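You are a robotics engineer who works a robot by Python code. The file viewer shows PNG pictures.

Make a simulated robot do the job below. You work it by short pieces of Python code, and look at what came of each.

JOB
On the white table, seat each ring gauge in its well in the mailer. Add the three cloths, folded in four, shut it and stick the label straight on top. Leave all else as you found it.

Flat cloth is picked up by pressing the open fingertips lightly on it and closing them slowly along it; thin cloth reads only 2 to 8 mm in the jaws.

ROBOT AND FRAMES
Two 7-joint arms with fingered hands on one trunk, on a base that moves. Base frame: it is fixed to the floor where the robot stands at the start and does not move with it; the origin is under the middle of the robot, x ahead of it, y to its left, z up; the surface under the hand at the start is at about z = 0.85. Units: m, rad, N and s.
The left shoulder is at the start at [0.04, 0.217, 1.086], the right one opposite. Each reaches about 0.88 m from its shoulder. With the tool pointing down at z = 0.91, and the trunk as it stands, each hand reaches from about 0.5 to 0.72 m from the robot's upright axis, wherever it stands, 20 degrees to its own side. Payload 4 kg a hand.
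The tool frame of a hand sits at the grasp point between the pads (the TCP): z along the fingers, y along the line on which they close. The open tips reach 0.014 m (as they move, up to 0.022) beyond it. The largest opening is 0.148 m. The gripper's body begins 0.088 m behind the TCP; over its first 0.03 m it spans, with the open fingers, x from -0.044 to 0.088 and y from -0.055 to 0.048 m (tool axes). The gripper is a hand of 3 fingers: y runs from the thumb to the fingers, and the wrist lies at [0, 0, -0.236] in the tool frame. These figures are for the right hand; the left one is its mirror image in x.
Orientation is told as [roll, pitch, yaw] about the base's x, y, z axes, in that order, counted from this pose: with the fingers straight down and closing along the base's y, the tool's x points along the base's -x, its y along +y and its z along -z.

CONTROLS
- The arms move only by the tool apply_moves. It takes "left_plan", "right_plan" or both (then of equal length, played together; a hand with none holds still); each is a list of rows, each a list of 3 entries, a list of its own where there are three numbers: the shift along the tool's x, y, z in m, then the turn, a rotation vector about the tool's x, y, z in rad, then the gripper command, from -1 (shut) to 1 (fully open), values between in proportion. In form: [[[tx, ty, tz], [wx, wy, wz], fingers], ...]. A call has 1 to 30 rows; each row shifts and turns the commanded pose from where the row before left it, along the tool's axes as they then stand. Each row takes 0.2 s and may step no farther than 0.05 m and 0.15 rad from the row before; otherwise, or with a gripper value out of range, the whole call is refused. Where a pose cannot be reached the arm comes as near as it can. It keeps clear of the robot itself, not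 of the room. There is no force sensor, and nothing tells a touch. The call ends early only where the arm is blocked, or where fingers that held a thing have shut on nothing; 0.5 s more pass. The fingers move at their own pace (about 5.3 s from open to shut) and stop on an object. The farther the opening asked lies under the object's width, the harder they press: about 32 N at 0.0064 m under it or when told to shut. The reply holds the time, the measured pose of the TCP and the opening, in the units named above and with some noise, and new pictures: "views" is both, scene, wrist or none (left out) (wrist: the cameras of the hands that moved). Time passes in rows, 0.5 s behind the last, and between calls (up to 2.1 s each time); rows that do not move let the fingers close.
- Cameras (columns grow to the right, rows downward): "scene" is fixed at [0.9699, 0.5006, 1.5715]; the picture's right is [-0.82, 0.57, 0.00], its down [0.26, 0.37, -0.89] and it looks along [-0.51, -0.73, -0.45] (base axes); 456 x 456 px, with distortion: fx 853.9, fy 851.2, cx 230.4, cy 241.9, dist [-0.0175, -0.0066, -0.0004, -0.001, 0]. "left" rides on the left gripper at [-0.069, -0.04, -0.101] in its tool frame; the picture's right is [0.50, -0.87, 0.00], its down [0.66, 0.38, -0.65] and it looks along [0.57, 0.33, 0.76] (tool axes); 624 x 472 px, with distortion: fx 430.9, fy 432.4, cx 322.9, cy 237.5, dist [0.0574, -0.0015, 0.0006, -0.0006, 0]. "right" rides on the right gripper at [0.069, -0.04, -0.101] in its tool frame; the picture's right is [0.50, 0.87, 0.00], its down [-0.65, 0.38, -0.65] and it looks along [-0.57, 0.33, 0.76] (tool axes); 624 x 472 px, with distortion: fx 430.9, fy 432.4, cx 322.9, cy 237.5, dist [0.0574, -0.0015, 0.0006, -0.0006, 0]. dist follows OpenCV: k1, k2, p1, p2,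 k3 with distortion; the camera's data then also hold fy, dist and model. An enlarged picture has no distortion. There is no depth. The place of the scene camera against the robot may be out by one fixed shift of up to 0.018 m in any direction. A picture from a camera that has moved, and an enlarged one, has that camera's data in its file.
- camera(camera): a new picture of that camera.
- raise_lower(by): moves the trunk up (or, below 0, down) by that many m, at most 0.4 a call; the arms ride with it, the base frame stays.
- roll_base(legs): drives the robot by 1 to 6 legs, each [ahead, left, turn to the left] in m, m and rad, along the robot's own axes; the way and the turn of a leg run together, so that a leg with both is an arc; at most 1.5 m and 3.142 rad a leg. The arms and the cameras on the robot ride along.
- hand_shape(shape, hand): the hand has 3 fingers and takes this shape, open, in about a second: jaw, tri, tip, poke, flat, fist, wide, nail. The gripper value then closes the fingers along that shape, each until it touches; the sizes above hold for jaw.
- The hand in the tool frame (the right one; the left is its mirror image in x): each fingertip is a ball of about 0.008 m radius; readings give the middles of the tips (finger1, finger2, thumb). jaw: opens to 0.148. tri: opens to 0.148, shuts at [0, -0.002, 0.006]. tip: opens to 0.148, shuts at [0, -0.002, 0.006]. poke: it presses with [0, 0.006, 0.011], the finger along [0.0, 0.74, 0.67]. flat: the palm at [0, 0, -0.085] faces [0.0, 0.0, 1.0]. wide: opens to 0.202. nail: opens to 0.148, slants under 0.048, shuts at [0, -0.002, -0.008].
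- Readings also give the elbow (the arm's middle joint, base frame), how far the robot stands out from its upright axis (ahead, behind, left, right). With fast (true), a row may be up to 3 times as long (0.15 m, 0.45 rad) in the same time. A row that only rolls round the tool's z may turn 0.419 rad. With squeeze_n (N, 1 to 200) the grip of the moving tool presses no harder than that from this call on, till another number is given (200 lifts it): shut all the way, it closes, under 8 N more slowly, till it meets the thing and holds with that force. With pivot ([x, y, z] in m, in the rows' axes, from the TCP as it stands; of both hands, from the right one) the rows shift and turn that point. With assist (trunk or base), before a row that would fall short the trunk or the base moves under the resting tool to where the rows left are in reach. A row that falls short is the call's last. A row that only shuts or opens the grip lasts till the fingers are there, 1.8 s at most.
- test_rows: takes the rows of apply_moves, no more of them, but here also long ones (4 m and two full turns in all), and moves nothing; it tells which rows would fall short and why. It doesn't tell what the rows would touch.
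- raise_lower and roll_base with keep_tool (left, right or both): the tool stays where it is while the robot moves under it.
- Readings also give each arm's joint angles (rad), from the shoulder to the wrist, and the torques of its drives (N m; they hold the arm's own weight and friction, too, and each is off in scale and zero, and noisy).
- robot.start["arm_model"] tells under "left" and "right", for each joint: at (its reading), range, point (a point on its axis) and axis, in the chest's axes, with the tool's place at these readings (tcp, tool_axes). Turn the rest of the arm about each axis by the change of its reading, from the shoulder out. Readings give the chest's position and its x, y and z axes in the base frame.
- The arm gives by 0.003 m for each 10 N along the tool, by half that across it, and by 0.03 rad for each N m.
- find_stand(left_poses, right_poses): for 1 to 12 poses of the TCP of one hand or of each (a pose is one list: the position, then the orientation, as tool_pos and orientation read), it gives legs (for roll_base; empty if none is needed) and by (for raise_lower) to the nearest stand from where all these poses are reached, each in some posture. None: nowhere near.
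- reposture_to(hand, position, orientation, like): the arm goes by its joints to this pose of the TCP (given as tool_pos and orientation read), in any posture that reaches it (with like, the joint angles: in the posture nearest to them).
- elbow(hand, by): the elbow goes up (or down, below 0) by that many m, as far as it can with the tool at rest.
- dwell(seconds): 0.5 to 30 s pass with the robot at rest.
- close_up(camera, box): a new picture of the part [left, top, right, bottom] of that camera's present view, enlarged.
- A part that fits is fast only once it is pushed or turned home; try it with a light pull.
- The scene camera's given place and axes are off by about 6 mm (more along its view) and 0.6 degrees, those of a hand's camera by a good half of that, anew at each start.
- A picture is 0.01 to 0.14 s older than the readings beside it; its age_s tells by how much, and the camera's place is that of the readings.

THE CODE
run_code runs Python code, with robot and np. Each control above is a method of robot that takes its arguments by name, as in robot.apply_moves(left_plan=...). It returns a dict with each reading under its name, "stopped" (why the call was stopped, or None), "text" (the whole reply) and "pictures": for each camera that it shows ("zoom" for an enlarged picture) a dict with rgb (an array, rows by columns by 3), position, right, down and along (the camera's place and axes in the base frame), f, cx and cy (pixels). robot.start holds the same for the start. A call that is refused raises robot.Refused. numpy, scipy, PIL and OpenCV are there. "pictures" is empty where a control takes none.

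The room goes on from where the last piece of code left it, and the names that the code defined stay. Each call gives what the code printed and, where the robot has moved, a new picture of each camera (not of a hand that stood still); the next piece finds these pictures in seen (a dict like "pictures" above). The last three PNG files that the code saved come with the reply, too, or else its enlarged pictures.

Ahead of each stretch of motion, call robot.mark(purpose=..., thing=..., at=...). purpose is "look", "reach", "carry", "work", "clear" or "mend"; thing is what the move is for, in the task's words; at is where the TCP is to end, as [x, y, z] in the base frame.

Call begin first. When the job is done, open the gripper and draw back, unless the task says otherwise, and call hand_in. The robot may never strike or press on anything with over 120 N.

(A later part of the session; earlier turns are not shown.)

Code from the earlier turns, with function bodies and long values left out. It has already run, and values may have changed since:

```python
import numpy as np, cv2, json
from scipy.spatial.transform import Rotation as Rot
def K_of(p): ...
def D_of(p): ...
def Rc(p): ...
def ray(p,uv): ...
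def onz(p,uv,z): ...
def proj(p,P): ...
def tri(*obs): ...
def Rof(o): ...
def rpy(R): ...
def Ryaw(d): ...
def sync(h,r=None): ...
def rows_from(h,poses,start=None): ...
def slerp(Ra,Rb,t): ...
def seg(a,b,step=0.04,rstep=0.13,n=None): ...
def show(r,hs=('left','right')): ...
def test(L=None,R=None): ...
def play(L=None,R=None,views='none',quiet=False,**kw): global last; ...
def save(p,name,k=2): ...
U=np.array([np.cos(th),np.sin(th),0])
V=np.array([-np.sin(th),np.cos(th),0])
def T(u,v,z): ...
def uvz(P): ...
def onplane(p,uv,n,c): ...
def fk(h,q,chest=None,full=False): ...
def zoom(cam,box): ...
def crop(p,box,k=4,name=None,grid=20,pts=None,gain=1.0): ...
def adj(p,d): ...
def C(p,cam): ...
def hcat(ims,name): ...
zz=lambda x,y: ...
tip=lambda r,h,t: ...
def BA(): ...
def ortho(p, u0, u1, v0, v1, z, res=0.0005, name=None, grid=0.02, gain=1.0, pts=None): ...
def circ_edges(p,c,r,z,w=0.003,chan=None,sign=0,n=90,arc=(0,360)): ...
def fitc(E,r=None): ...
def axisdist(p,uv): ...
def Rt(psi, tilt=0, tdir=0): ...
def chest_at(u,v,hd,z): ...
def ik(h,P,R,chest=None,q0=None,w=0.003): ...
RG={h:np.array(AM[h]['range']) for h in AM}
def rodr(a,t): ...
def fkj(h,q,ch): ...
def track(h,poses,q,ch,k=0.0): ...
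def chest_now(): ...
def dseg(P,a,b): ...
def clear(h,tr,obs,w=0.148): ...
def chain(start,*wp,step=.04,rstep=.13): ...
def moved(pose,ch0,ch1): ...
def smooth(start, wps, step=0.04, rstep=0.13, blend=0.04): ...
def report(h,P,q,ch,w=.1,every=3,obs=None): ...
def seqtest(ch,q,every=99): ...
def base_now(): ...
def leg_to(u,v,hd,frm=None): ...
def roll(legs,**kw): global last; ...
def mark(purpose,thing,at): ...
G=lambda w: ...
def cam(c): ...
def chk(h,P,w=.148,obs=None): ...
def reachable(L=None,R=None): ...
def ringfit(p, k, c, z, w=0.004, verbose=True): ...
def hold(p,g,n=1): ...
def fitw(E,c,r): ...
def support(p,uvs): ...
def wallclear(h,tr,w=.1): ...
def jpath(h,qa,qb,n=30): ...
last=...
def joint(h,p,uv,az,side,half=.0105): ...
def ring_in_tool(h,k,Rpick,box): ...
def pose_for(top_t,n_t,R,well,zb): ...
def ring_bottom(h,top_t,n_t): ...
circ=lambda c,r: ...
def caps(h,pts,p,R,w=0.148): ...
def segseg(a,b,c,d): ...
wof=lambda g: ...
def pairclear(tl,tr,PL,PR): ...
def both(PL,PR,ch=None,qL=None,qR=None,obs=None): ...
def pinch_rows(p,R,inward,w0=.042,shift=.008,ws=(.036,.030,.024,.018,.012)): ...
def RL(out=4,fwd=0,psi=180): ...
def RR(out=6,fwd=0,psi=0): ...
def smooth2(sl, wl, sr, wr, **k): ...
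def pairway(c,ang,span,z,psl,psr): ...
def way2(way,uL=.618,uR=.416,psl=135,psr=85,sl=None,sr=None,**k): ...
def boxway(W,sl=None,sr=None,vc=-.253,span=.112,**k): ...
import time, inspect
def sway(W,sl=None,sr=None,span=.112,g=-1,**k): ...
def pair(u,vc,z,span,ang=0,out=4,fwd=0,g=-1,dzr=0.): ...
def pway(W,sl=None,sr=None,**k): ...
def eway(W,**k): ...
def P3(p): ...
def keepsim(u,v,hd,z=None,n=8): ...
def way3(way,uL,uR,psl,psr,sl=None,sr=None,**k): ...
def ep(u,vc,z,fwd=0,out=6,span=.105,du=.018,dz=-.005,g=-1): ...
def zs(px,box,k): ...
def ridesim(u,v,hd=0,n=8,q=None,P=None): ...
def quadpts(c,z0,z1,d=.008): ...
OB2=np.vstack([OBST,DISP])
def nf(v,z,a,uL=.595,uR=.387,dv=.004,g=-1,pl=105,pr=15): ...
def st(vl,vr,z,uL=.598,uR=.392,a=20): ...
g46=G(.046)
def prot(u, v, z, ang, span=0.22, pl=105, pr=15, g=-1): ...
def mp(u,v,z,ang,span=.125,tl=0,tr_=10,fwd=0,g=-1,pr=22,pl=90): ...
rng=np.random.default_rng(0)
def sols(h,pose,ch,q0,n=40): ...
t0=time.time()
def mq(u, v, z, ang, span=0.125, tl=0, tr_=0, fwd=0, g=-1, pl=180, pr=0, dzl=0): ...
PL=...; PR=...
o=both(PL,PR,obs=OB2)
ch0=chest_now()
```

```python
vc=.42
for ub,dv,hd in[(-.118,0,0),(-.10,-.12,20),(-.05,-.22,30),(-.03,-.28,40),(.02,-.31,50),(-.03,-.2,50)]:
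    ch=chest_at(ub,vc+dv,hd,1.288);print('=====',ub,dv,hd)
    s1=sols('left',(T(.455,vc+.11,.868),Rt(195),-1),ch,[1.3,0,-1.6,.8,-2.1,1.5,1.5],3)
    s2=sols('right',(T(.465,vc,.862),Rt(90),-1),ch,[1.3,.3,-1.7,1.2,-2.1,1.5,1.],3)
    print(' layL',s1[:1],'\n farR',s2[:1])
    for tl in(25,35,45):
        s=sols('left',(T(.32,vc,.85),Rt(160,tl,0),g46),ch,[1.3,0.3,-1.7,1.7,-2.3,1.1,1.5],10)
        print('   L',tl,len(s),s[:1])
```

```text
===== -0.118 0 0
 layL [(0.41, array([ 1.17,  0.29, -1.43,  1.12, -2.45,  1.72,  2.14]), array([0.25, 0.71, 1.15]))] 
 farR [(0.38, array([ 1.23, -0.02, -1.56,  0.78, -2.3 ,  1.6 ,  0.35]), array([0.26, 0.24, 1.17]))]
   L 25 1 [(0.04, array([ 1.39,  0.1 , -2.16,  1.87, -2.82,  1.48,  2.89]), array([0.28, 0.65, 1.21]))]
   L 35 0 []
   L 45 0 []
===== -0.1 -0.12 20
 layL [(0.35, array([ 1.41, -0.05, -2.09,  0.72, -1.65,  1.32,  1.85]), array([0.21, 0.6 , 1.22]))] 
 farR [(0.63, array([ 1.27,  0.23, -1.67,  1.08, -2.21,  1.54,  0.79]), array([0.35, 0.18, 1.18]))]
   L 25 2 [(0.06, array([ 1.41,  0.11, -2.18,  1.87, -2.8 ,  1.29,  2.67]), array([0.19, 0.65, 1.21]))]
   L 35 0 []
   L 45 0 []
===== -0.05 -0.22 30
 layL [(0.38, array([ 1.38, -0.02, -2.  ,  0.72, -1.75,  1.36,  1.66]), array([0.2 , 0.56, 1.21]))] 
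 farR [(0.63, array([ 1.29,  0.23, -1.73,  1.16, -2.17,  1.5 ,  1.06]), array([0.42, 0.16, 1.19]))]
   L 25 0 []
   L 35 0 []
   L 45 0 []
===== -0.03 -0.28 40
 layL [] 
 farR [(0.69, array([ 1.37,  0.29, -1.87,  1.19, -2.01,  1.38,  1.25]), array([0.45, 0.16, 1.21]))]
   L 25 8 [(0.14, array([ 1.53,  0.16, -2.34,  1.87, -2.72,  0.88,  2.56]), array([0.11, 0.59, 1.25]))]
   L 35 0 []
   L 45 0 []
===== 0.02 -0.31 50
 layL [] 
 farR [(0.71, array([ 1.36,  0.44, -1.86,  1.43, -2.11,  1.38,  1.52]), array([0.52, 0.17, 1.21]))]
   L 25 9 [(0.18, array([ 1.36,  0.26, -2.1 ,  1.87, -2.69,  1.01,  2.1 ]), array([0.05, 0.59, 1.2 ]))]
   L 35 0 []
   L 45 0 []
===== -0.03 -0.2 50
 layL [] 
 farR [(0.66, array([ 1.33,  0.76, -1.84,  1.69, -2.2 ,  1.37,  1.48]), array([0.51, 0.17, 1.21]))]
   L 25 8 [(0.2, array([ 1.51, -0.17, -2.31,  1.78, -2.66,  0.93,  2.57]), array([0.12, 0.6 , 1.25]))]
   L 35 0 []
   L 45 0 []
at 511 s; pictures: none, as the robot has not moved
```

```python
vc=.25
for ub,dv,hd,cz in[(-.118,0,0,1.288),(-.16,0,0,1.288),(-.16,0,0,1.22),(-.16,0,0,1.33),(-.14,.06,0,1.25),(-.14,-.06,0,1.288),(-.13,.12,-15,1.288),(-.07,.28,-35,1.288)]:
    ch=chest_at(ub,vc+dv,hd,cz);print('=====',ub,dv,hd,cz)
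    s1=sols('right',(T(.455,vc-.11,.868),Rt(105),-1),ch,[1.3,0.2,-1.6,.9,-2.1,1.5,.3],3)
    s2=sols('left',(T(.462,vc,.862),Rt(90),-1),ch,[1.3,0,-1.7,.8,-2.1,1.5,.5],3)
    print(' layR',[x[0] for x in s1[:1]],' farL',[x[0] for x in s2[:1]])
    for tl,td in((20,0),(25,15),(25,25)):
        s=sols('right',(T(.328,vc,.86),Rt(30,tl,td),g46),ch,[1.3,0.3,-1.9,1.7,-2.5,1.3,2.2],8)
        print('   R',tl,td,len(s),s[:1])
```

```text
===== -0.118 0 0 1.288
 layR [0.29]  farL [0.38]
   R 20 0 6 [(0.12, array([ 1.33,  0.19, -1.99,  1.83, -2.74,  1.53,  2.48]), array([ 0.27, -0.01,  1.19]))]
   R 25 15 4 [(0.07, array([ 1.46,  0.17, -2.21,  1.92, -2.8 ,  1.28,  2.84]), array([ 0.28, -0.  ,  1.23]))]
   R 25 25 5 [(0.06, array([ 1.5 ,  0.18, -2.27,  1.93, -2.78,  1.13,  2.94]), array([ 0.28, -0.01,  1.25]))]
===== -0.16 0 0 1.288
 layR [0.57]  farL []
   R 20 0 6 [(0.32, array([ 1.53,  0.07, -2.24,  1.69, -2.45,  1.16,  2.66]), array([0.24, 0.03, 1.26]))]
   R 25 15 8 [(0.18, array([ 1.46,  0.18, -2.17,  1.78, -2.69,  1.18,  2.73]), array([ 0.24, -0.01,  1.23]))]
   R 25 25 6 [(0.16, array([ 1.38,  0.27, -2.06,  1.79, -2.7 ,  1.16,  2.62]), array([ 0.23, -0.04,  1.21]))]
===== -0.16 0 0 1.22
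 layR [0.64]  farL [0.27]
   R 20 0 7 [(0.43, array([ 1.6 ,  0.15, -2.08,  1.8 , -2.43,  1.34,  2.51]), array([0.24, 0.01, 1.22]))]
   R 25 15 5 [(0.19, array([ 1.47,  0.27, -1.95,  1.9 , -2.67,  1.41,  2.5 ]), array([ 0.23, -0.04,  1.18]))]
   R 25 25 7 [(0.24, array([ 1.48,  0.31, -1.97,  1.91, -2.62,  1.28,  2.54]), array([ 0.23, -0.05,  1.18]))]
===== -0.16 0 0 1.33
 layR [0.49]  farL []
   R 20 0 6 [(0.28, array([ 1.36,  0.11, -2.14,  1.59, -2.58,  1.23,  2.54]), array([0.23, 0.02, 1.24]))]
   R 25 15 5 [(0.1, array([ 1.33,  0.19, -2.14,  1.68, -2.76,  1.17,  2.67]), array([ 0.23, -0.01,  1.23]))]
   R 25 25 6 [(0.16, array([ 1.41,  0.17, -2.26,  1.69, -2.7 ,  0.97,  2.85]), array([ 0.23, -0.01,  1.25]))]
===== -0.14 0.06 0 1.25
 layR [0.7]  farL []
   R 20 0 8 [(0.18, array([ 1.42,  0.36, -1.96,  1.94, -2.68,  1.5 ,  2.39]), array([ 0.24, -0.01,  1.19]))]
   R 25 15 5 [(0.14, array([ 1.61,  0.31, -2.28,  2.01, -2.72,  1.15,  2.83]), array([0.25, 0.01, 1.25]))]
   R 25 25 7 [(0.15, array([ 1.56,  0.4 , -2.2 ,  2.01, -2.71,  1.1 ,  2.76]), array([ 0.24, -0.02,  1.23]))]
===== -0.14 -0.06 0 1.288
 layR [0.49]  farL [0.47]
   R 20 0 7 [(0.29, array([ 1.52, -0.09, -2.24,  1.62, -2.39,  1.18,  2.71]), array([0.26, 0.03, 1.26]))]
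   R 25 15 8 [(0.2, array([ 1.44,  0.02, -2.16,  1.72, -2.67,  1.25,  2.77]), array([ 0.26, -0.01,  1.23]))]
   R 25 25 7 [(0.19, array([ 1.42,  0.08, -2.13,  1.74, -2.67,  1.17,  2.77]), array([ 0.26, -0.03,  1.22]))]
===== -0.13 0.12 -15 1.288
 layR [0.42]  farL [0.41]
   R 20 0 5 [(0.2, array([ 1.34,  0.24, -1.97,  1.77, -2.66,  1.35,  2.2 ]), array([0.17, 0.01, 1.2 ]))]
   R 25 15 7 [(0.19, array([ 1.54,  0.17, -2.31,  1.83, -2.67,  0.94,  2.71]), array([0.19, 0.02, 1.26]))]
   R 25 25 7 [(0.21, array([ 1.33,  0.34, -2.  ,  1.82, -2.66,  1.08,  2.32]), array([ 0.15, -0.03,  1.2 ]))]
===== -0.07 0.28 -35 1.288
 layR []  farL [0.54]
   R 20 0 8 [(0.38, array([ 1.41,  0.28, -2.05,  1.73, -2.48,  1.06,  1.9 ]), array([0.08, 0.07, 1.22]))]
   R 25 15 6 [(0.41, array([ 1.46,  0.31, -2.16,  1.75, -2.46,  0.79,  2.07]), array([0.07, 0.06, 1.23]))]
   R 25 25 7 [(0.54, array([ 1.38,  0.38, -2.03,  1.71, -2.31,  0.81,  1.83]), array([0.05, 0.05, 1.21]))]
at 511 s; pictures: none, as the robot has not moved
```

```python
def cp(z,du=0,dv=0,g=g46): return (T(.617-du,.5765+dv,z),Rt(105),g),(T(.384+du,.5795+dv,z),Rt(15),g)
PL,PR=pway([cp(.895),cp(.862)],blend=.02)
o=both(PL,PR,obs=OB2)
mark('mend','blue cloth: take it by the crease to shake out the hem',PR[-1][0])
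r=play(PL,PR,views='wrist')
```

```text
left rows 8 err 0.0 box (0.09, 'palm', 7) wall (0.165, 'elbow', 0) q [ 1.31  0.17 -1.76  1.03 -2.11  1.48  0.74] elb [0.43 0.76 1.19]
right rows 8 err 0.0 box (0.248, 'fore1', 7) wall (0.383, 'wrist', 0) q [ 1.13  0.07 -1.71  1.78 -2.61  1.82  2.5 ] elb [0.41 0.3  1.13]
pair (0.078, 'fore1', 'wrist', 0)
t 513.4 stopped None
left [0.7779, 0.327, 0.8655] [ 0.1 -0.2 84.7] w 0.0449 err [-0.0008  0.0004  0.0035] q [1.326, 0.183, -1.765, 1.061, -2.105, 1.485, 0.747]
right [0.5607, 0.4103, 0.8652] [ 0.3 -0.6 -5.4] w 0.0464 err [-0.0005  0.      0.0032] q [1.136, 0.065, -1.71, 1.798, -2.62, 1.827, 2.515]
at 513 s; pictures: scene, right, left
```

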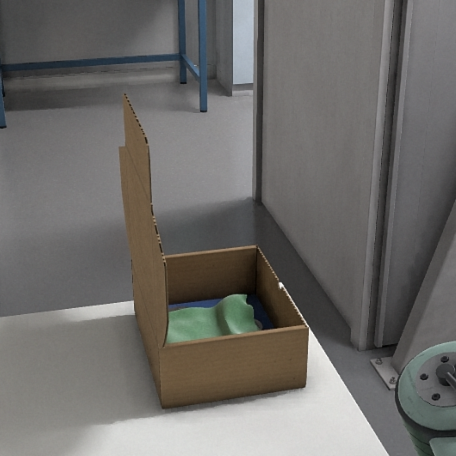

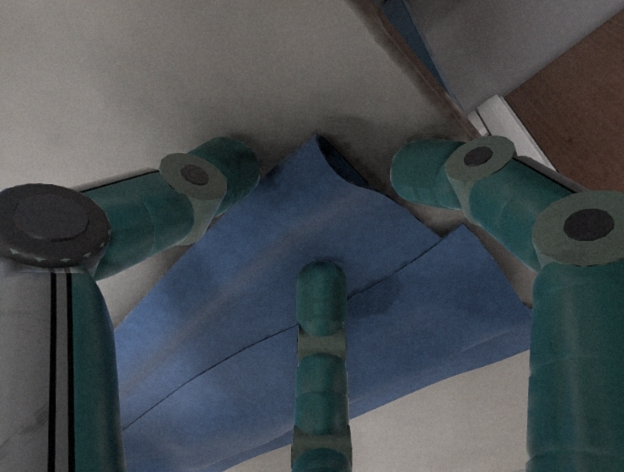

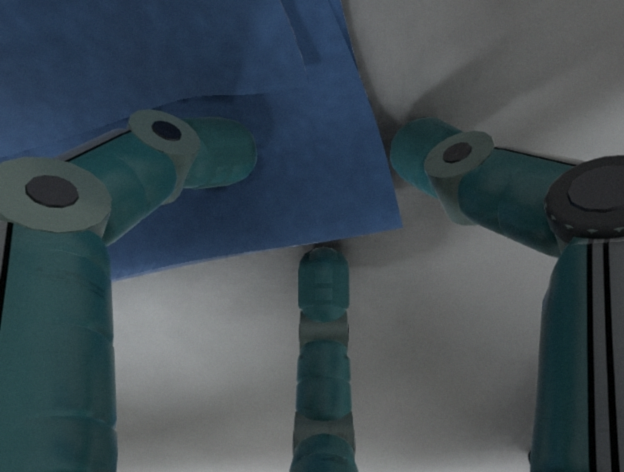

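```python
N=8;L=[];R=[]
for i in range(1,N+1):
    t=i/N;a,b=cp(.8625,.010*t,.004*t,G(.046*(1-t)) if i<N else -1);L.append(a);R.append(b)
L+=hold(L[-1],-1,1);R+=hold(R[-1],-1,1)
PL,PR=pway([cp(.905,.012,.006,-1)],sl=L[-1],sr=R[-1],step=.012)
mark('mend','blue cloth: pinch the crease and lift',PR[-1][0])
r=play(L+PL,R+PR,views='wrist')
```

```text
t 516.9 stopped None
left [0.769, 0.3361, 0.9044] [ 0.   0.1 84.6] w 0.013 err [-0.0005 -0.0003 -0.0006] q [1.4, 0.257, -1.763, 1.241, -2.11, 1.538, 0.82]
right [0.5735, 0.4112, 0.905] [ 0.2 -0.1 -5.2] w 0.0116 err [-0.001  -0.0005  0.    ] q [1.215, 0.051, -1.662, 1.813, -2.552, 1.887, 2.489]
at 517 s; pictures: scene, right, left
```

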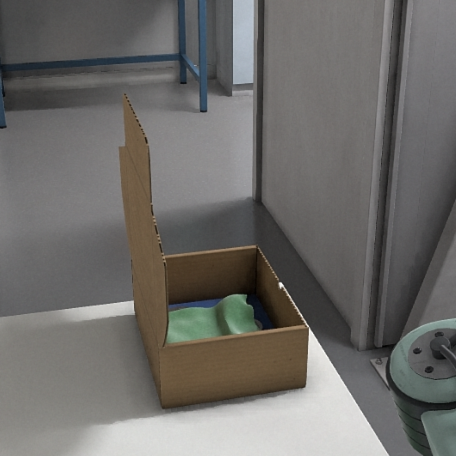

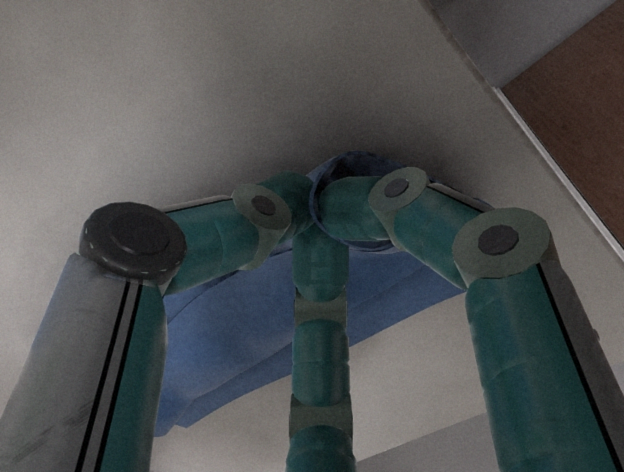

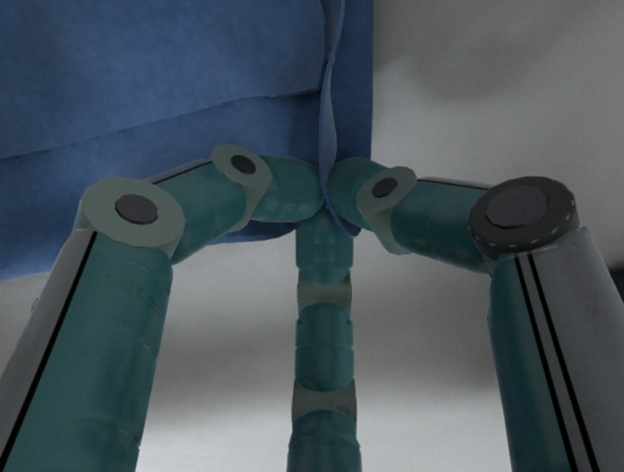

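```python
PL,PR=pway([prot(.501,.59,.99,0,.212),prot(.50,.575,1.07,20,.214)],step=.03)
o=both(PL,PR,obs=OB2)
mark('mend','blue cloth: hang it so that the hem drops',PR[-1][0])
r=play(PL,PR,views='wrist')
```

```text
left rows 7 err 0.0 box (0.117, 'prox', 0) wall (0.187, 'elbow', 6) q [ 1.68  0.36 -1.7   1.4  -2.03  1.82  1.06] elb [0.43 0.83 1.32]
right rows 7 err 0.0 box (0.271, 'fore1', 0) wall (0.399, 'elbow', 5) q [ 1.55  0.17 -1.49  2.02 -2.23  2.03  2.13] elb [0.45 0.26 1.28]
pair (0.087, 'fore1', 'wrist', 0)
t 518.9 stopped None
left [0.7755, 0.3656, 1.0693] [  0.    0.2 104.5] w 0.013 err [ 0.0001  0.0003 -0.0007] q [1.679, 0.38, -1.684, 1.424, -2.039, 1.824, 1.068]
right [0.5605, 0.3664, 1.0697] [ 0.1 -0.3 14.5] w 0.0116 err [-0.0009  0.     -0.0003] q [1.555, 0.168, -1.48, 2.033, -2.232, 2.032, 2.15]
at 520 s; pictures: scene, right, left
```

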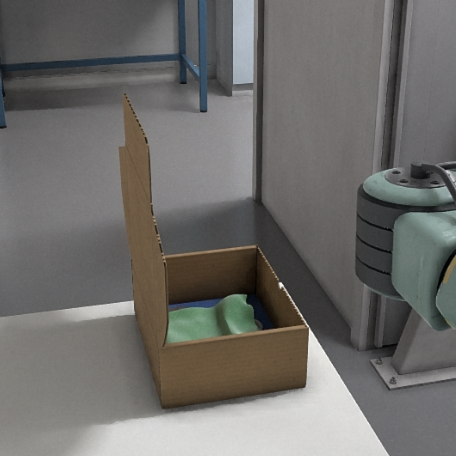

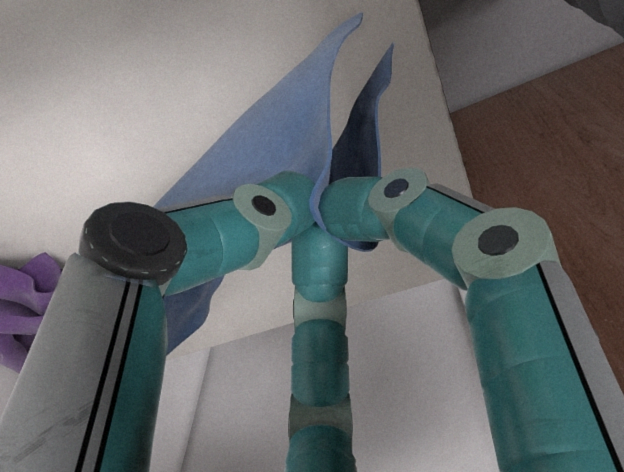

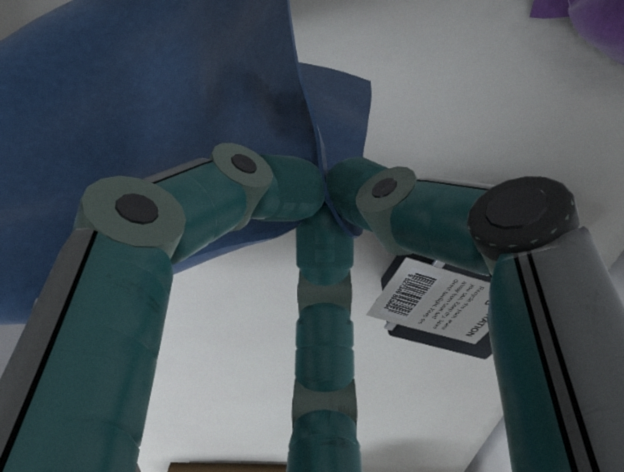

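```python
mark('carry','blue cloth to the free part of the table',T(.21,.23,1.07))
roll([leg_to(-.15,.20,0)])
vc=.25
PL,PR=pway([prot(.305,vc+.005,1.06,60,.214),prot(.30,vc,1.02,90,.214)],step=.035)
o=both(PL,PR,obs=OB2)
mark('work','blue cloth: lay it out folded in half',PR[-1][0])
r=play(PL,PR,views='wrist')
```

```text
t 523.9 stopped None base [-0.1527  0.1967  0.    ] hd -0.2661038163540262 [-0.075, 0.2375, -0.358] chest [-0.1449  0.1974  1.2859]
left [0.412  0.2943 1.0696] [  0.       0.     124.9221]
right [0.2092 0.2217 1.0699] [ 0.1146  0.     34.9104]
left rows 11 err 0.0 box (0.286, 'fing', 0) wall (0.403, 'elbow', 10) q [ 1.46  0.67 -1.52  1.97 -2.29  1.93  2.51] elb [0.2  0.62 1.25]
right rows 11 err 0.0 box (0.248, 'cam', 10) wall (0.534, 'cam', 10) q [ 1.62  0.38 -1.74  1.85 -2.08  1.69  0.68] elb [ 0.24 -0.13  1.3 ]
pair (0.096, 'wrist', 'wrist', 3)
t 527.9 stopped None
left [0.4046, 0.2305, 1.0204] [  0.   -0.1 174.5] w 0.013 err [-0.0006 -0.0002  0.0004] q [1.464, 0.677, -1.517, 1.981, -2.286, 1.939, 2.505]
right [0.3304, 0.0305, 1.02] [-0.1  0.1 84.7] w 0.0113 err [-0.0006  0.0005  0.    ] q [1.63, 0.372, -1.742, 1.861, -2.08, 1.693, 0.702]
at 529 s; pictures: scene, right, left
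```

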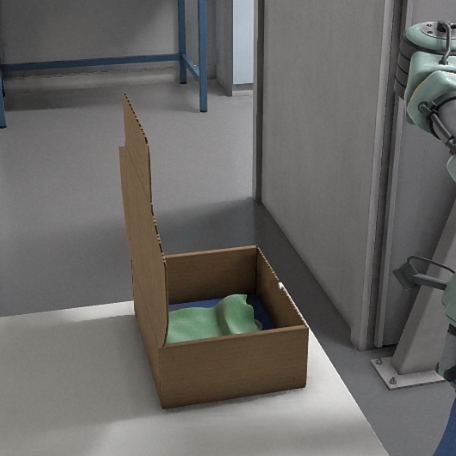

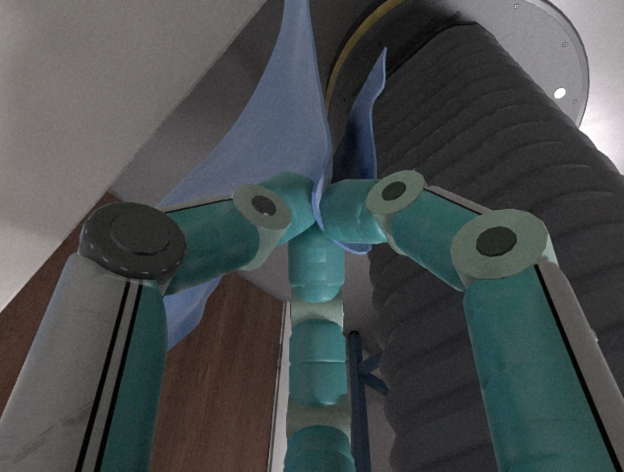

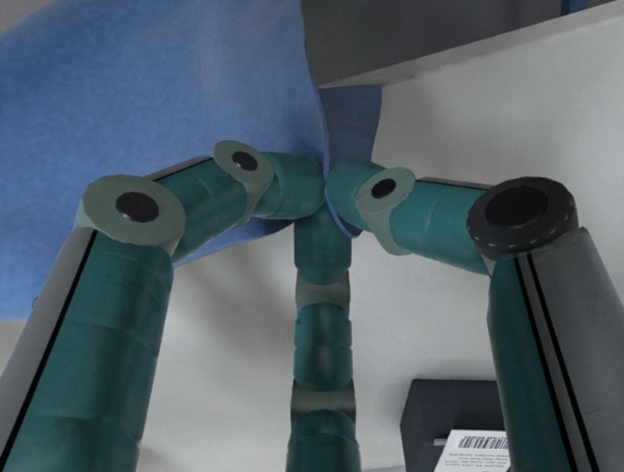

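```python
PL,PR=pway([prot(.292,vc,.945,90,.214),prot(.35,vc,.895,90,.214),prot(.43,vc,.875,90,.214)],step=.025)
o=both(PL,PR,obs=OB2)
mark('work','blue cloth: lay it out folded in half',PR[-1][0])
r=play(PL,PR,views='wrist')
cl_,cr_=C(r['pictures']['left'],'left'),C(r['pictures']['right'],'right')
_=hcat([ortho(cl_,.26,.50,.06,.44,.853,res=.0006,gain=1.3),ortho(cr_,.26,.50,.06,.44,.853,res=.0006,gain=1.3)],'o')
```

```text
left rows 11 err 0.0 box (0.183, 'prox', 10) wall (0.403, 'elbow', 0) q [ 1.25  0.41 -1.56  1.18 -2.29  1.62  2.15] elb [0.22 0.53 1.18]
right rows 11 err 0.0 box (0.153, 'cam', 10) wall (0.404, 'cam', 10) q [ 1.36  0.15 -1.81  1.03 -2.04  1.46  0.22] elb [ 0.25 -0.04  1.2 ]
pair (0.108, 'wrist', 'wrist', 0)
t 531.3 stopped None
left [0.5264, 0.1854, 0.8756] [  0.1  -0.2 174.4] w 0.013 err [-0.0007 -0.0002  0.0006] q [1.248, 0.424, -1.546, 1.218, -2.302, 1.634, 2.157]
right [0.4527, -0.015, 0.8749] [ 0.1  0.  84.8] w 0.0113 err [-0.0002  0.0001 -0.0001] q [1.37, 0.157, -1.812, 1.063, -2.044, 1.466, 0.25]
at 532 s; pictures: scene, right, left, o.png
```

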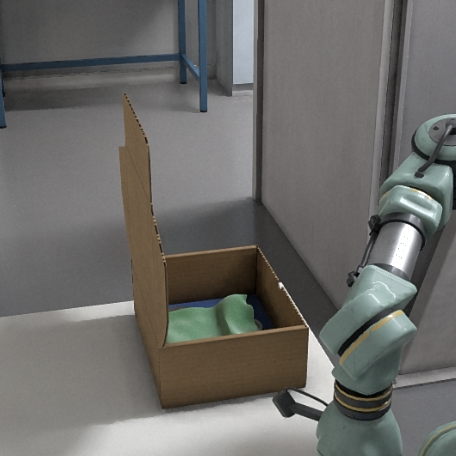

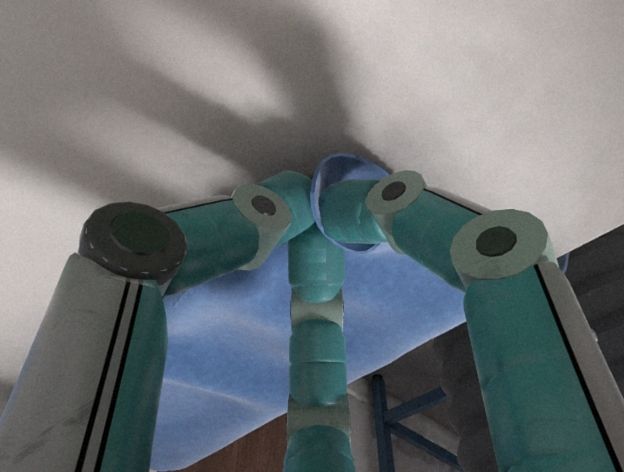

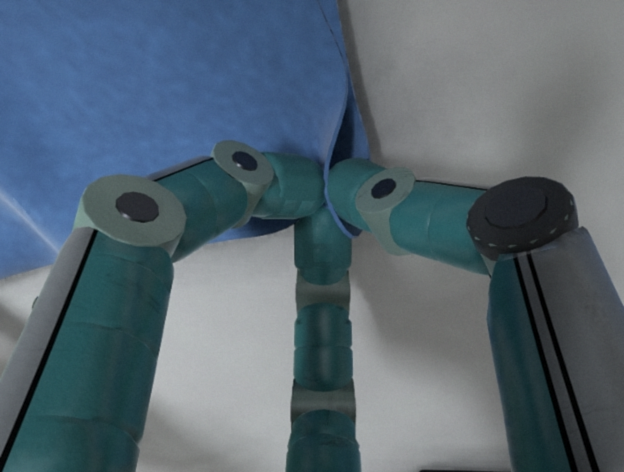

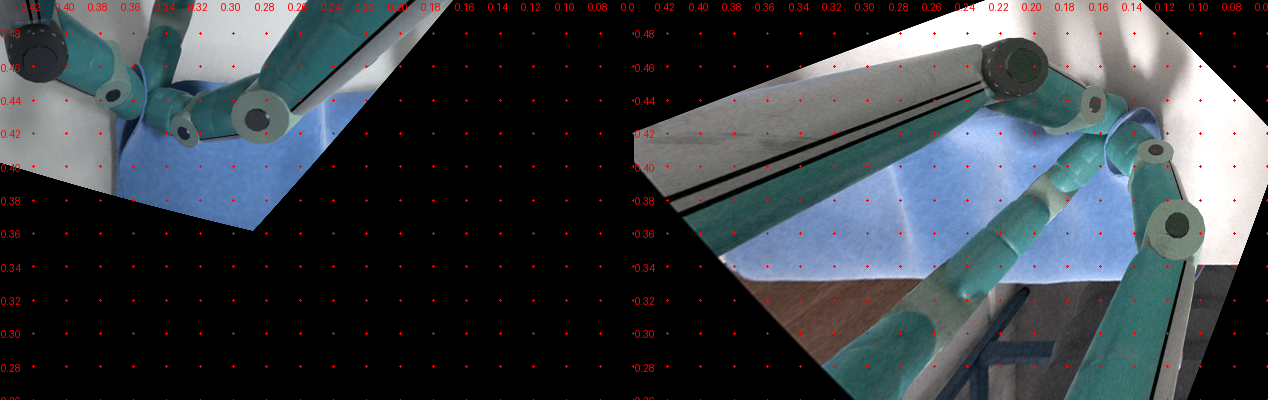

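```python
PL,PR=pway([prot(.455,vc,.869,90,.214)],step=.01)
mark('work','blue cloth: lay it out folded in half',PR[-1][0])
r=play(PL,PR,views='wrist')
cl_,cr_=C(r['pictures']['left'],'left'),C(r['pictures']['right'],'right')
_=ortho(cr_,.28,.50,.06,.44,.853,res=.0004,gain=1.3,name='o')
```

```text
t 534.1 stopped None
left [0.5502, 0.1768, 0.8692] [  0.1  -0.2 174.5] w 0.013 err [-0.0004 -0.0002  0.0002] q [1.25, 0.354, -1.539, 1.037, -2.271, 1.607, 2.058]
right [0.4759, -0.0232, 0.8696] [ 0.   0.  84.7] w 0.0113 err [-0.0005  0.0005  0.0006] q [1.351, 0.084, -1.805, 0.859, -2.002, 1.464, 0.112]
at 535 s; pictures: scene, right, left, o.png
```

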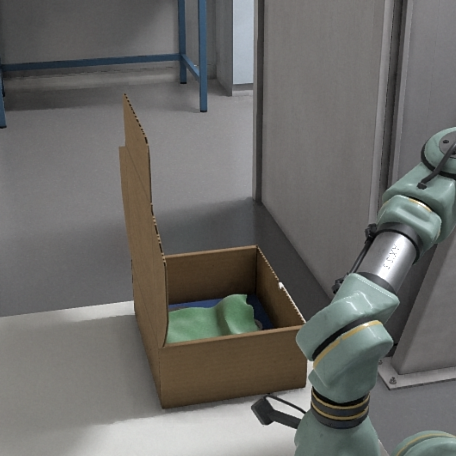

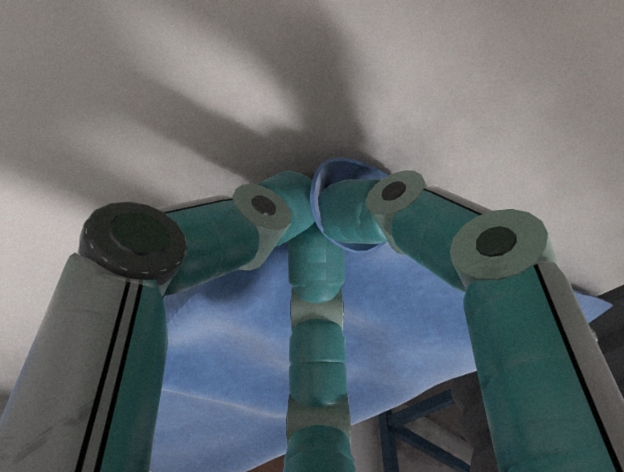

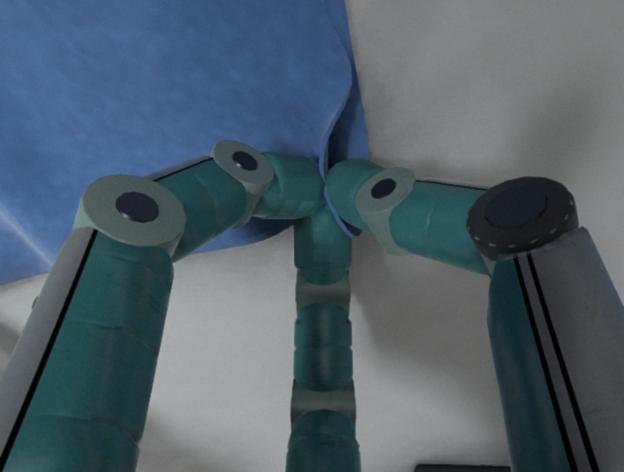

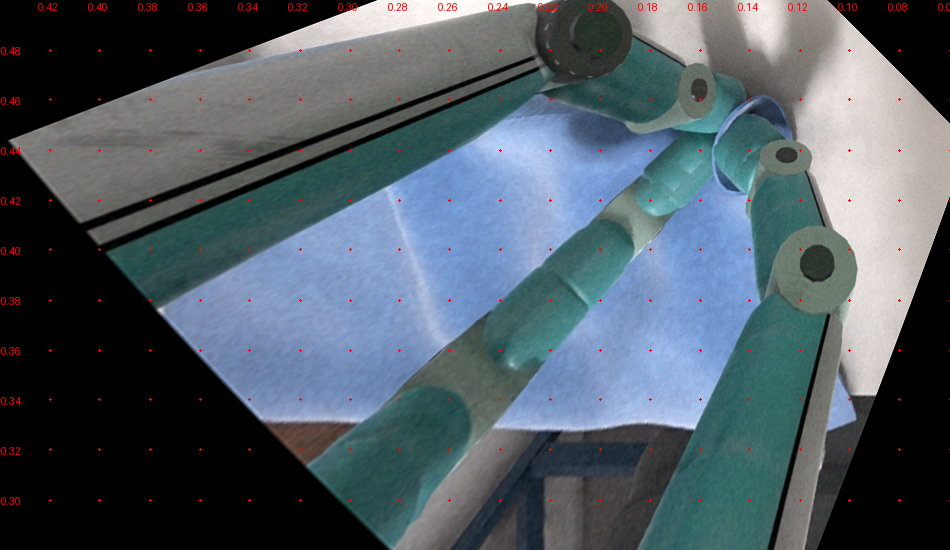

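```python
L=[];R=[]
for i in range(1,7):
    t=i/6;a,b=prot(.455+.003*t,vc,.869+.002*t,90,.214+.026*t,g=G(.013+.033*t));L.append(a);R.append(b)
PL,PR=pway([prot(.458,vc,.905,90,.246,g=g46),((T(.465,vc+.085,.96),Rt(150),G(.048)),(T(.37,vc-.075,.96),Rt(70,8,10),G(.048)))],sl=L[-1],sr=R[-1],step=.025,blend=.02)
o=both(L+PL,R+PR,obs=OB2)
mark('reach','blue cloth: the middle of its long edges',PR[-1][0])
r=play(L+PL,R+PR,views='wrist')
cl_,cr_=C(r['pictures']['left'],'left'),C(r['pictures']['right'],'right')
_=hcat([ortho(cl_,.28,.52,.06,.44,.855,res=.0006,gain=1.3),ortho(cr_,.28,.52,.06,.44,.855,res=.0006,gain=1.1)],'o')
```

```text
left rows 15 err 0.0001 box (0.141, 'prox', 5) wall (0.383, 'prox', 7) q [ 1.45  0.33 -1.65  1.07 -2.13  1.7   1.29] elb [0.25 0.5  1.24]
right rows 15 err 0.0001 box (0.121, 'cam', 7) wall (0.376, 'cam', 5) q [ 1.47  0.27 -1.73  1.61 -2.28  1.6   1.25] elb [ 0.25 -0.09  1.25]
pair (0.096, 'prox', 'prox', 14)
t 539.4 stopped None
left [0.5512, 0.1524, 0.9597] [  0.   -0.2 129.6] w 0.0476 err [-0.0011 -0.0005 -0.0003] q [1.456, 0.339, -1.653, 1.1, -2.133, 1.698, 1.304]
right [0.407, 0.0363, 0.9605] [-7.1 -4.2 50. ] w 0.0464 err [-0.0007  0.0005  0.0005] q [1.478, 0.274, -1.728, 1.627, -2.29, 1.6, 1.267]
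at 539 s; pictures: scene, right, left, o.png
```

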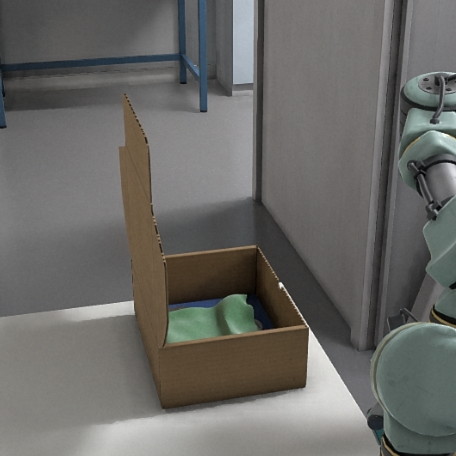

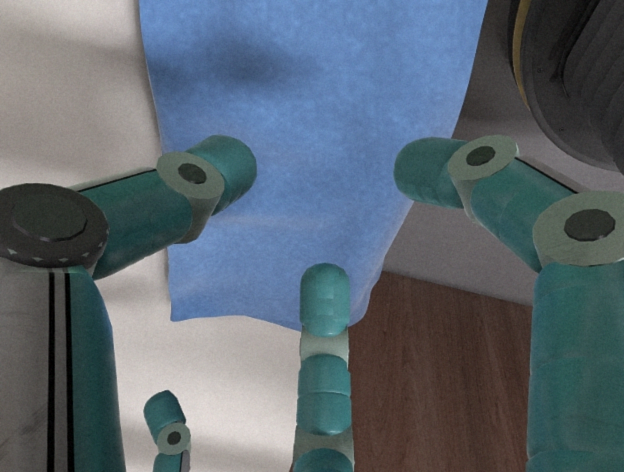

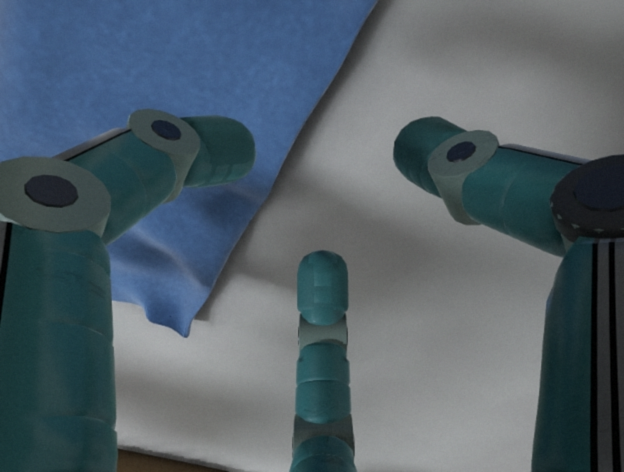

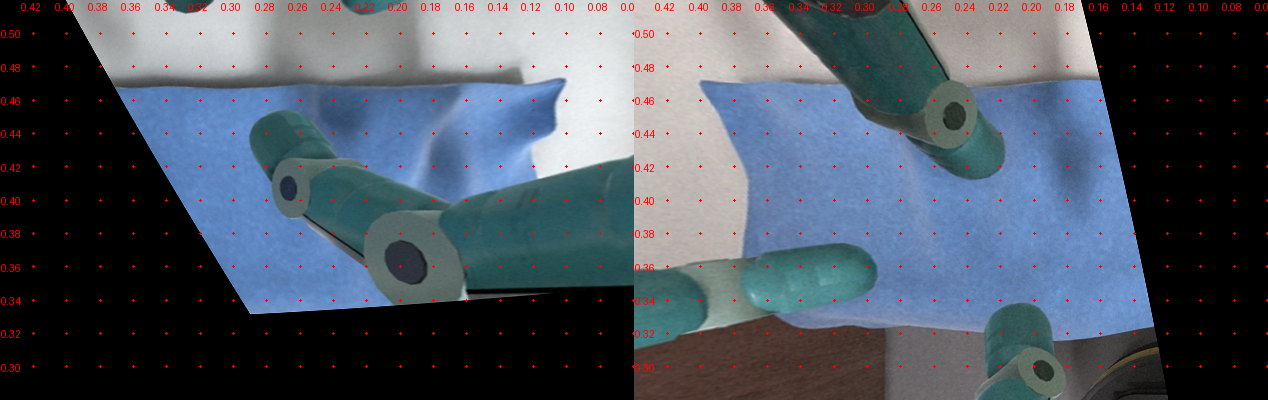

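```python
g48=G(.048)
PL,PR=pway([((T(.465,.26,.935),Rt(100),g48),(T(.31,.225,.93),Rt(35,18,12),g48)),((T(.46,.243,.91),Rt(90),g48),(T(.305,.243,.895),Rt(30,22,10),g48))],step=.03,blend=.02)
o=both(PL,PR,obs=OB2)
tr_=robot.test_rows(left_plan=rows_from('left',PL),right_plan=rows_from('right',PR));print(tr_['text'][:600])
```

```text
left rows 10 err 0.0001 box (0.163, 'prox', 3) wall (0.375, 'prox', 7) q [ 1.4   0.09 -1.75  0.87 -2.04  1.56  0.34] elb [0.25 0.42 1.22]
right rows 10 err 0.0 box (0.212, 'elbow', 8) wall (0.487, 'prox', 0) q [ 1.29  0.14 -1.82  1.83 -2.81  1.66  2.37] elb [ 0.24 -0.04  1.18]
pair (0.08, 'prox', 'prox', 4)
every row is in reach
left fingertips at the last pose, as now bent (base frame): [[0.509, 0.099, 0.904], [0.491, 0.049, 0.904], [0.545, 0.057, 0.904]]
right fingertips at the last pose, as now bent (base frame): [[0.345, 0.133, 0.878], [0.395, 0.143, 0.897], [0.377, 0.091, 0.893]]
at 539 s; pictures: scene
```

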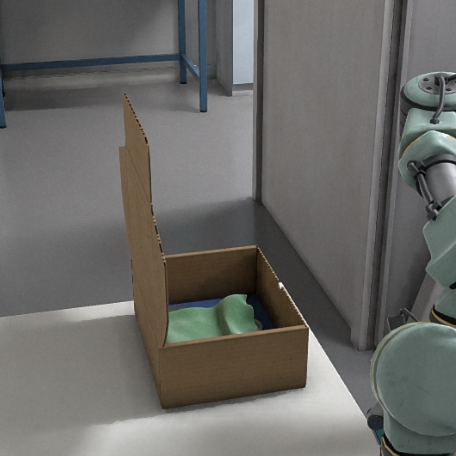

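```python
prevL,prevR=cl_,cr_
mark('reach','blue cloth: the middle of its long edges',PR[-1][0])
r=play(PL,PR,views='wrist')
cl_,cr_=C(r['pictures']['left'],'left'),C(r['pictures']['right'],'right')
_=hcat([ortho(cl_,.28,.52,.06,.44,.855,res=.0006,gain=1.3),ortho(cr_,.28,.52,.06,.44,.85,res=.0006,gain=1.1)],'o')
```

```text
t 542.0 stopped None
left [0.5144, 0.0674, 0.9099] [ 0.   0.2 69.6] w 0.0476 err [-0.0013 -0.0009 -0.0001] q [1.405, 0.105, -1.754, 0.911, -2.039, 1.555, 0.368]
right [0.3693, 0.1228, 0.8948] [ -7.8 -20.9  11.2] w 0.0464 err [-0.0011  0.0007 -0.0002] q [1.332, 0.127, -1.871, 1.845, -2.787, 1.625, 2.442]
at 542 s; pictures: scene, right, left, o.png
```

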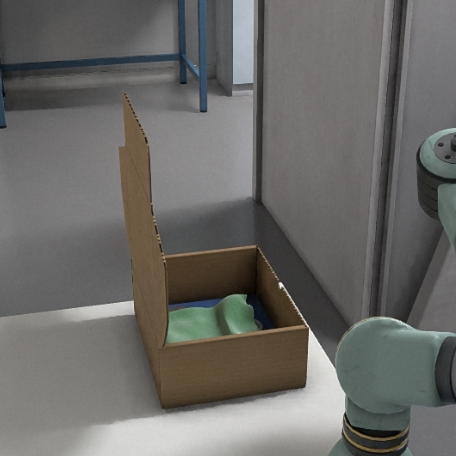

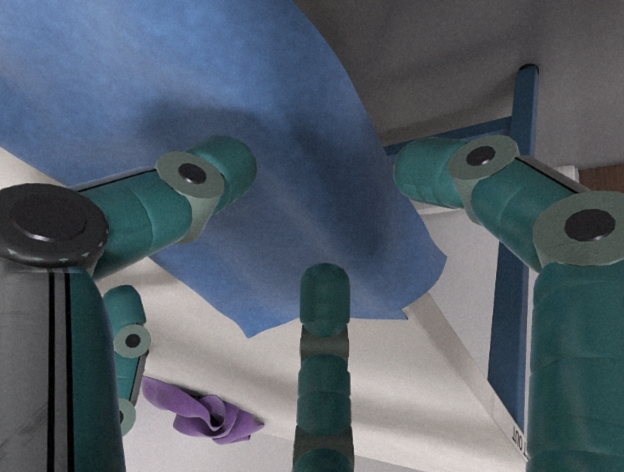

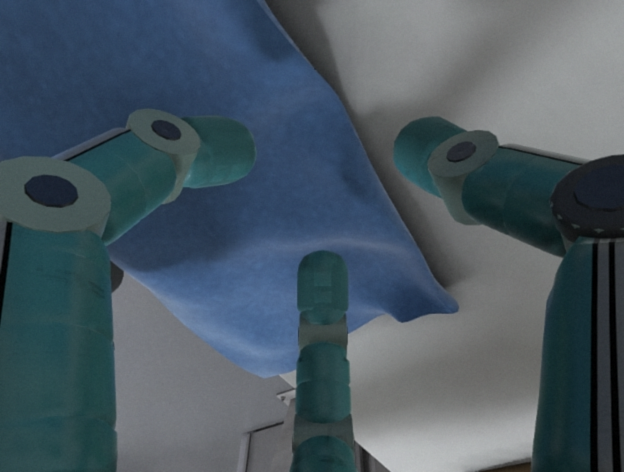

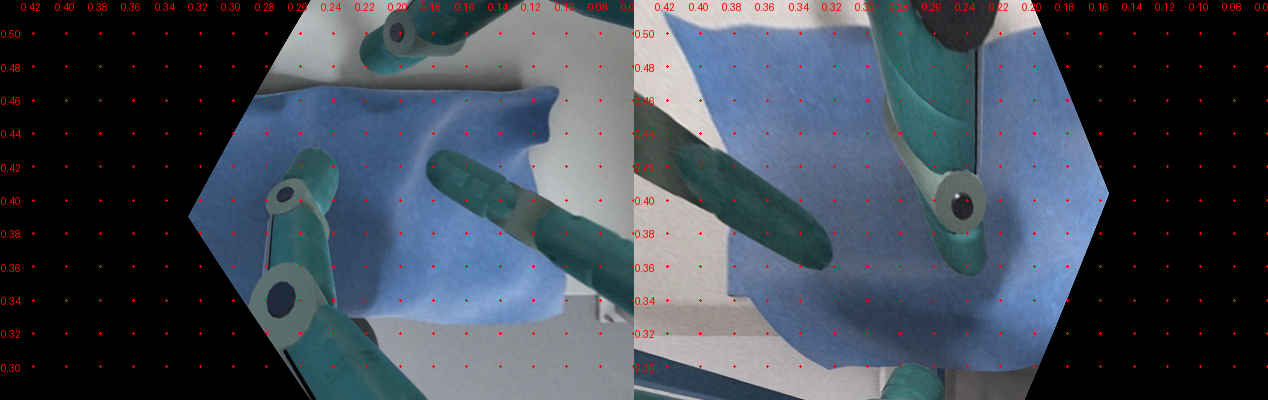

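```python
a=crop(cr_,(330,200,480,350),4,gain=1.3);b=crop(prevR,(280,230,430,380),4,gain=1.2);c=crop(cl_,(200,280,350,430),4,gain=1.6)
_=hcat([a,b,c],'o')
print(uvz(cr_['position']),uvz(prevR['position']),uvz(cl_['position']))
```

```text
[0.2291 0.1653 0.9681] [0.3692 0.0912 1.0603] [0.4978 0.308  1.0115]
at 542 s; pictures: o.png
```

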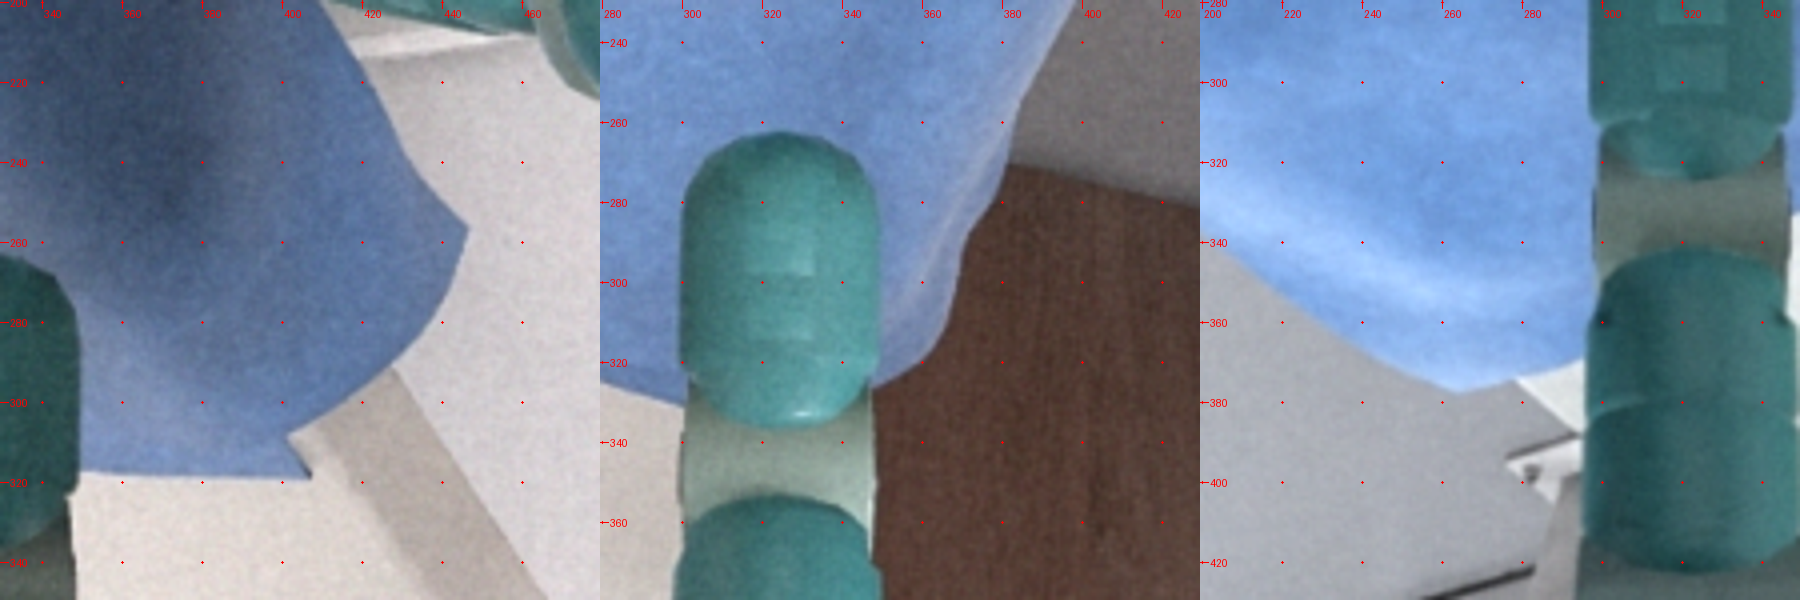

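```python
print('lower L',uvz(onz(cr_,(407,319),.852)),'table edge',uvz(onz(cr_,(430,345),.85)),uvz(onz(cr_,(403,310),.85)))
for uu in(.32,.328,.335):
    print(uu,[uvz(onplane(cr_,px,U,uu)).round(3).tolist() for px in[(447,257),(385,150),(345,65),(296,2)]])
print('crease',[uvz(onz(cl_,px,.858)).round(3).tolist() for px in[(335,95),(390,195),(425,260)]])
X,e=tri((cl_,(458,308)),(prevL,(187,336)));print('crease R corner',uvz(X),e)
X,e=tri((cr_,(249,338)),(prevR,(171,320)));print('crease L corner',uvz(X),e)
```

```text
lower L [0.3414 0.3801 0.852 ] table edge [0.3414 0.4181 0.85  ] [0.3414 0.373  0.85  ]
0.32 [[0.32, 0.373, 0.813], [0.32, 0.283, 0.814], [0.32, 0.239, 0.809], [0.32, 0.207, 0.818]]
0.328 [[0.328, 0.392, 0.8], [0.328, 0.293, 0.801], [0.328, 0.246, 0.795], [0.328, 0.21, 0.805]]
0.335 [[0.335, 0.408, 0.788], [0.335, 0.302, 0.789], [0.335, 0.251, 0.783], [0.335, 0.213, 0.794]]
crease [[0.469, 0.25, 0.858], [0.468, 0.199, 0.858], [0.466, 0.154, 0.858]]
crease R corner [0.4701 0.1224 0.8675] [0.000748600358430863, 0.0007486003584307709]
crease L corner [0.4642 0.3796 0.8692] [0.0006564724419225747, 0.0006564724419226294]
at 542 s; pictures: none, as the robot has not moved
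```

```python
PL,PR=pway([((T(.42,.255,.90),Rt(105),g48),(T(.305,.165,.92),Rt(20,8,10),g46)),((T(.385,.26,.885),Rt(120),g48),(T(.305,.135,.93),Rt(15),g46)),((T(.385,.26,.8645),Rt(120),g48),(T(.305,.13,.93),Rt(15),g46))],step=.025,blend=.015)
o=both(PL,PR,obs=OB2)
mark('mend','blue cloth: slide it onto the table to even the fold',T(.46,.26,.8645))
r=play(PL,PR)
roll([[.075,0,0]])
pl,pr_=C(cam('left'),'left'),C(cam('right'),'right')
_=hcat([ortho(pl,.30,.60,.06,.44,.855,res=.0006,gain=1.3),ortho(pr_,.30,.60,.06,.44,.855,res=.0006,gain=1.1)],'o')
```

```text
left rows 8 err 0.0 box (0.183, 'cam', 0) wall (0.386, 'prox', 0) q [ 1.29  0.27 -1.73  1.31 -2.23  1.53  1.17] elb [0.24 0.48 1.18]
right rows 8 err 0.0 box (0.202, 'prox', 7) wall (0.553, 'prox', 7) q [ 1.39  0.4  -1.71  1.78 -2.29  1.67  2.21] elb [ 0.23 -0.13  1.22]
pair (0.034, 'palm', 'prox', 5)
t 544.4 stopped None
left [0.45, 0.1093, 0.8661] [-0.1  0.1 99.8] w 0.0481 err [-0.0013 -0.001   0.0016] q [1.3, 0.281, -1.726, 1.34, -2.234, 1.532, 1.192]
right [0.3296, 0.0171, 0.9301] [ 0.1  0.  -5.5] w 0.0449 err [-0.0016  0.001   0.0001] q [1.379, 0.398, -1.696, 1.796, -2.311, 1.698, 2.217]
t 546.4 stopped None base [-0.0784  0.1934  0.    ] hd -0.27348114061807044 [-0.0064, 0.2086, -0.358] chest [-0.0737  0.1957  1.2865]
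left [0.4567 0.2576 0.8659] [ -0.2292   0.2292 119.9947]
right [0.3753 0.1299 0.9301] [ 0.1146  0.     14.7996]
at 546 s; pictures: scene, right, left, o.png
```

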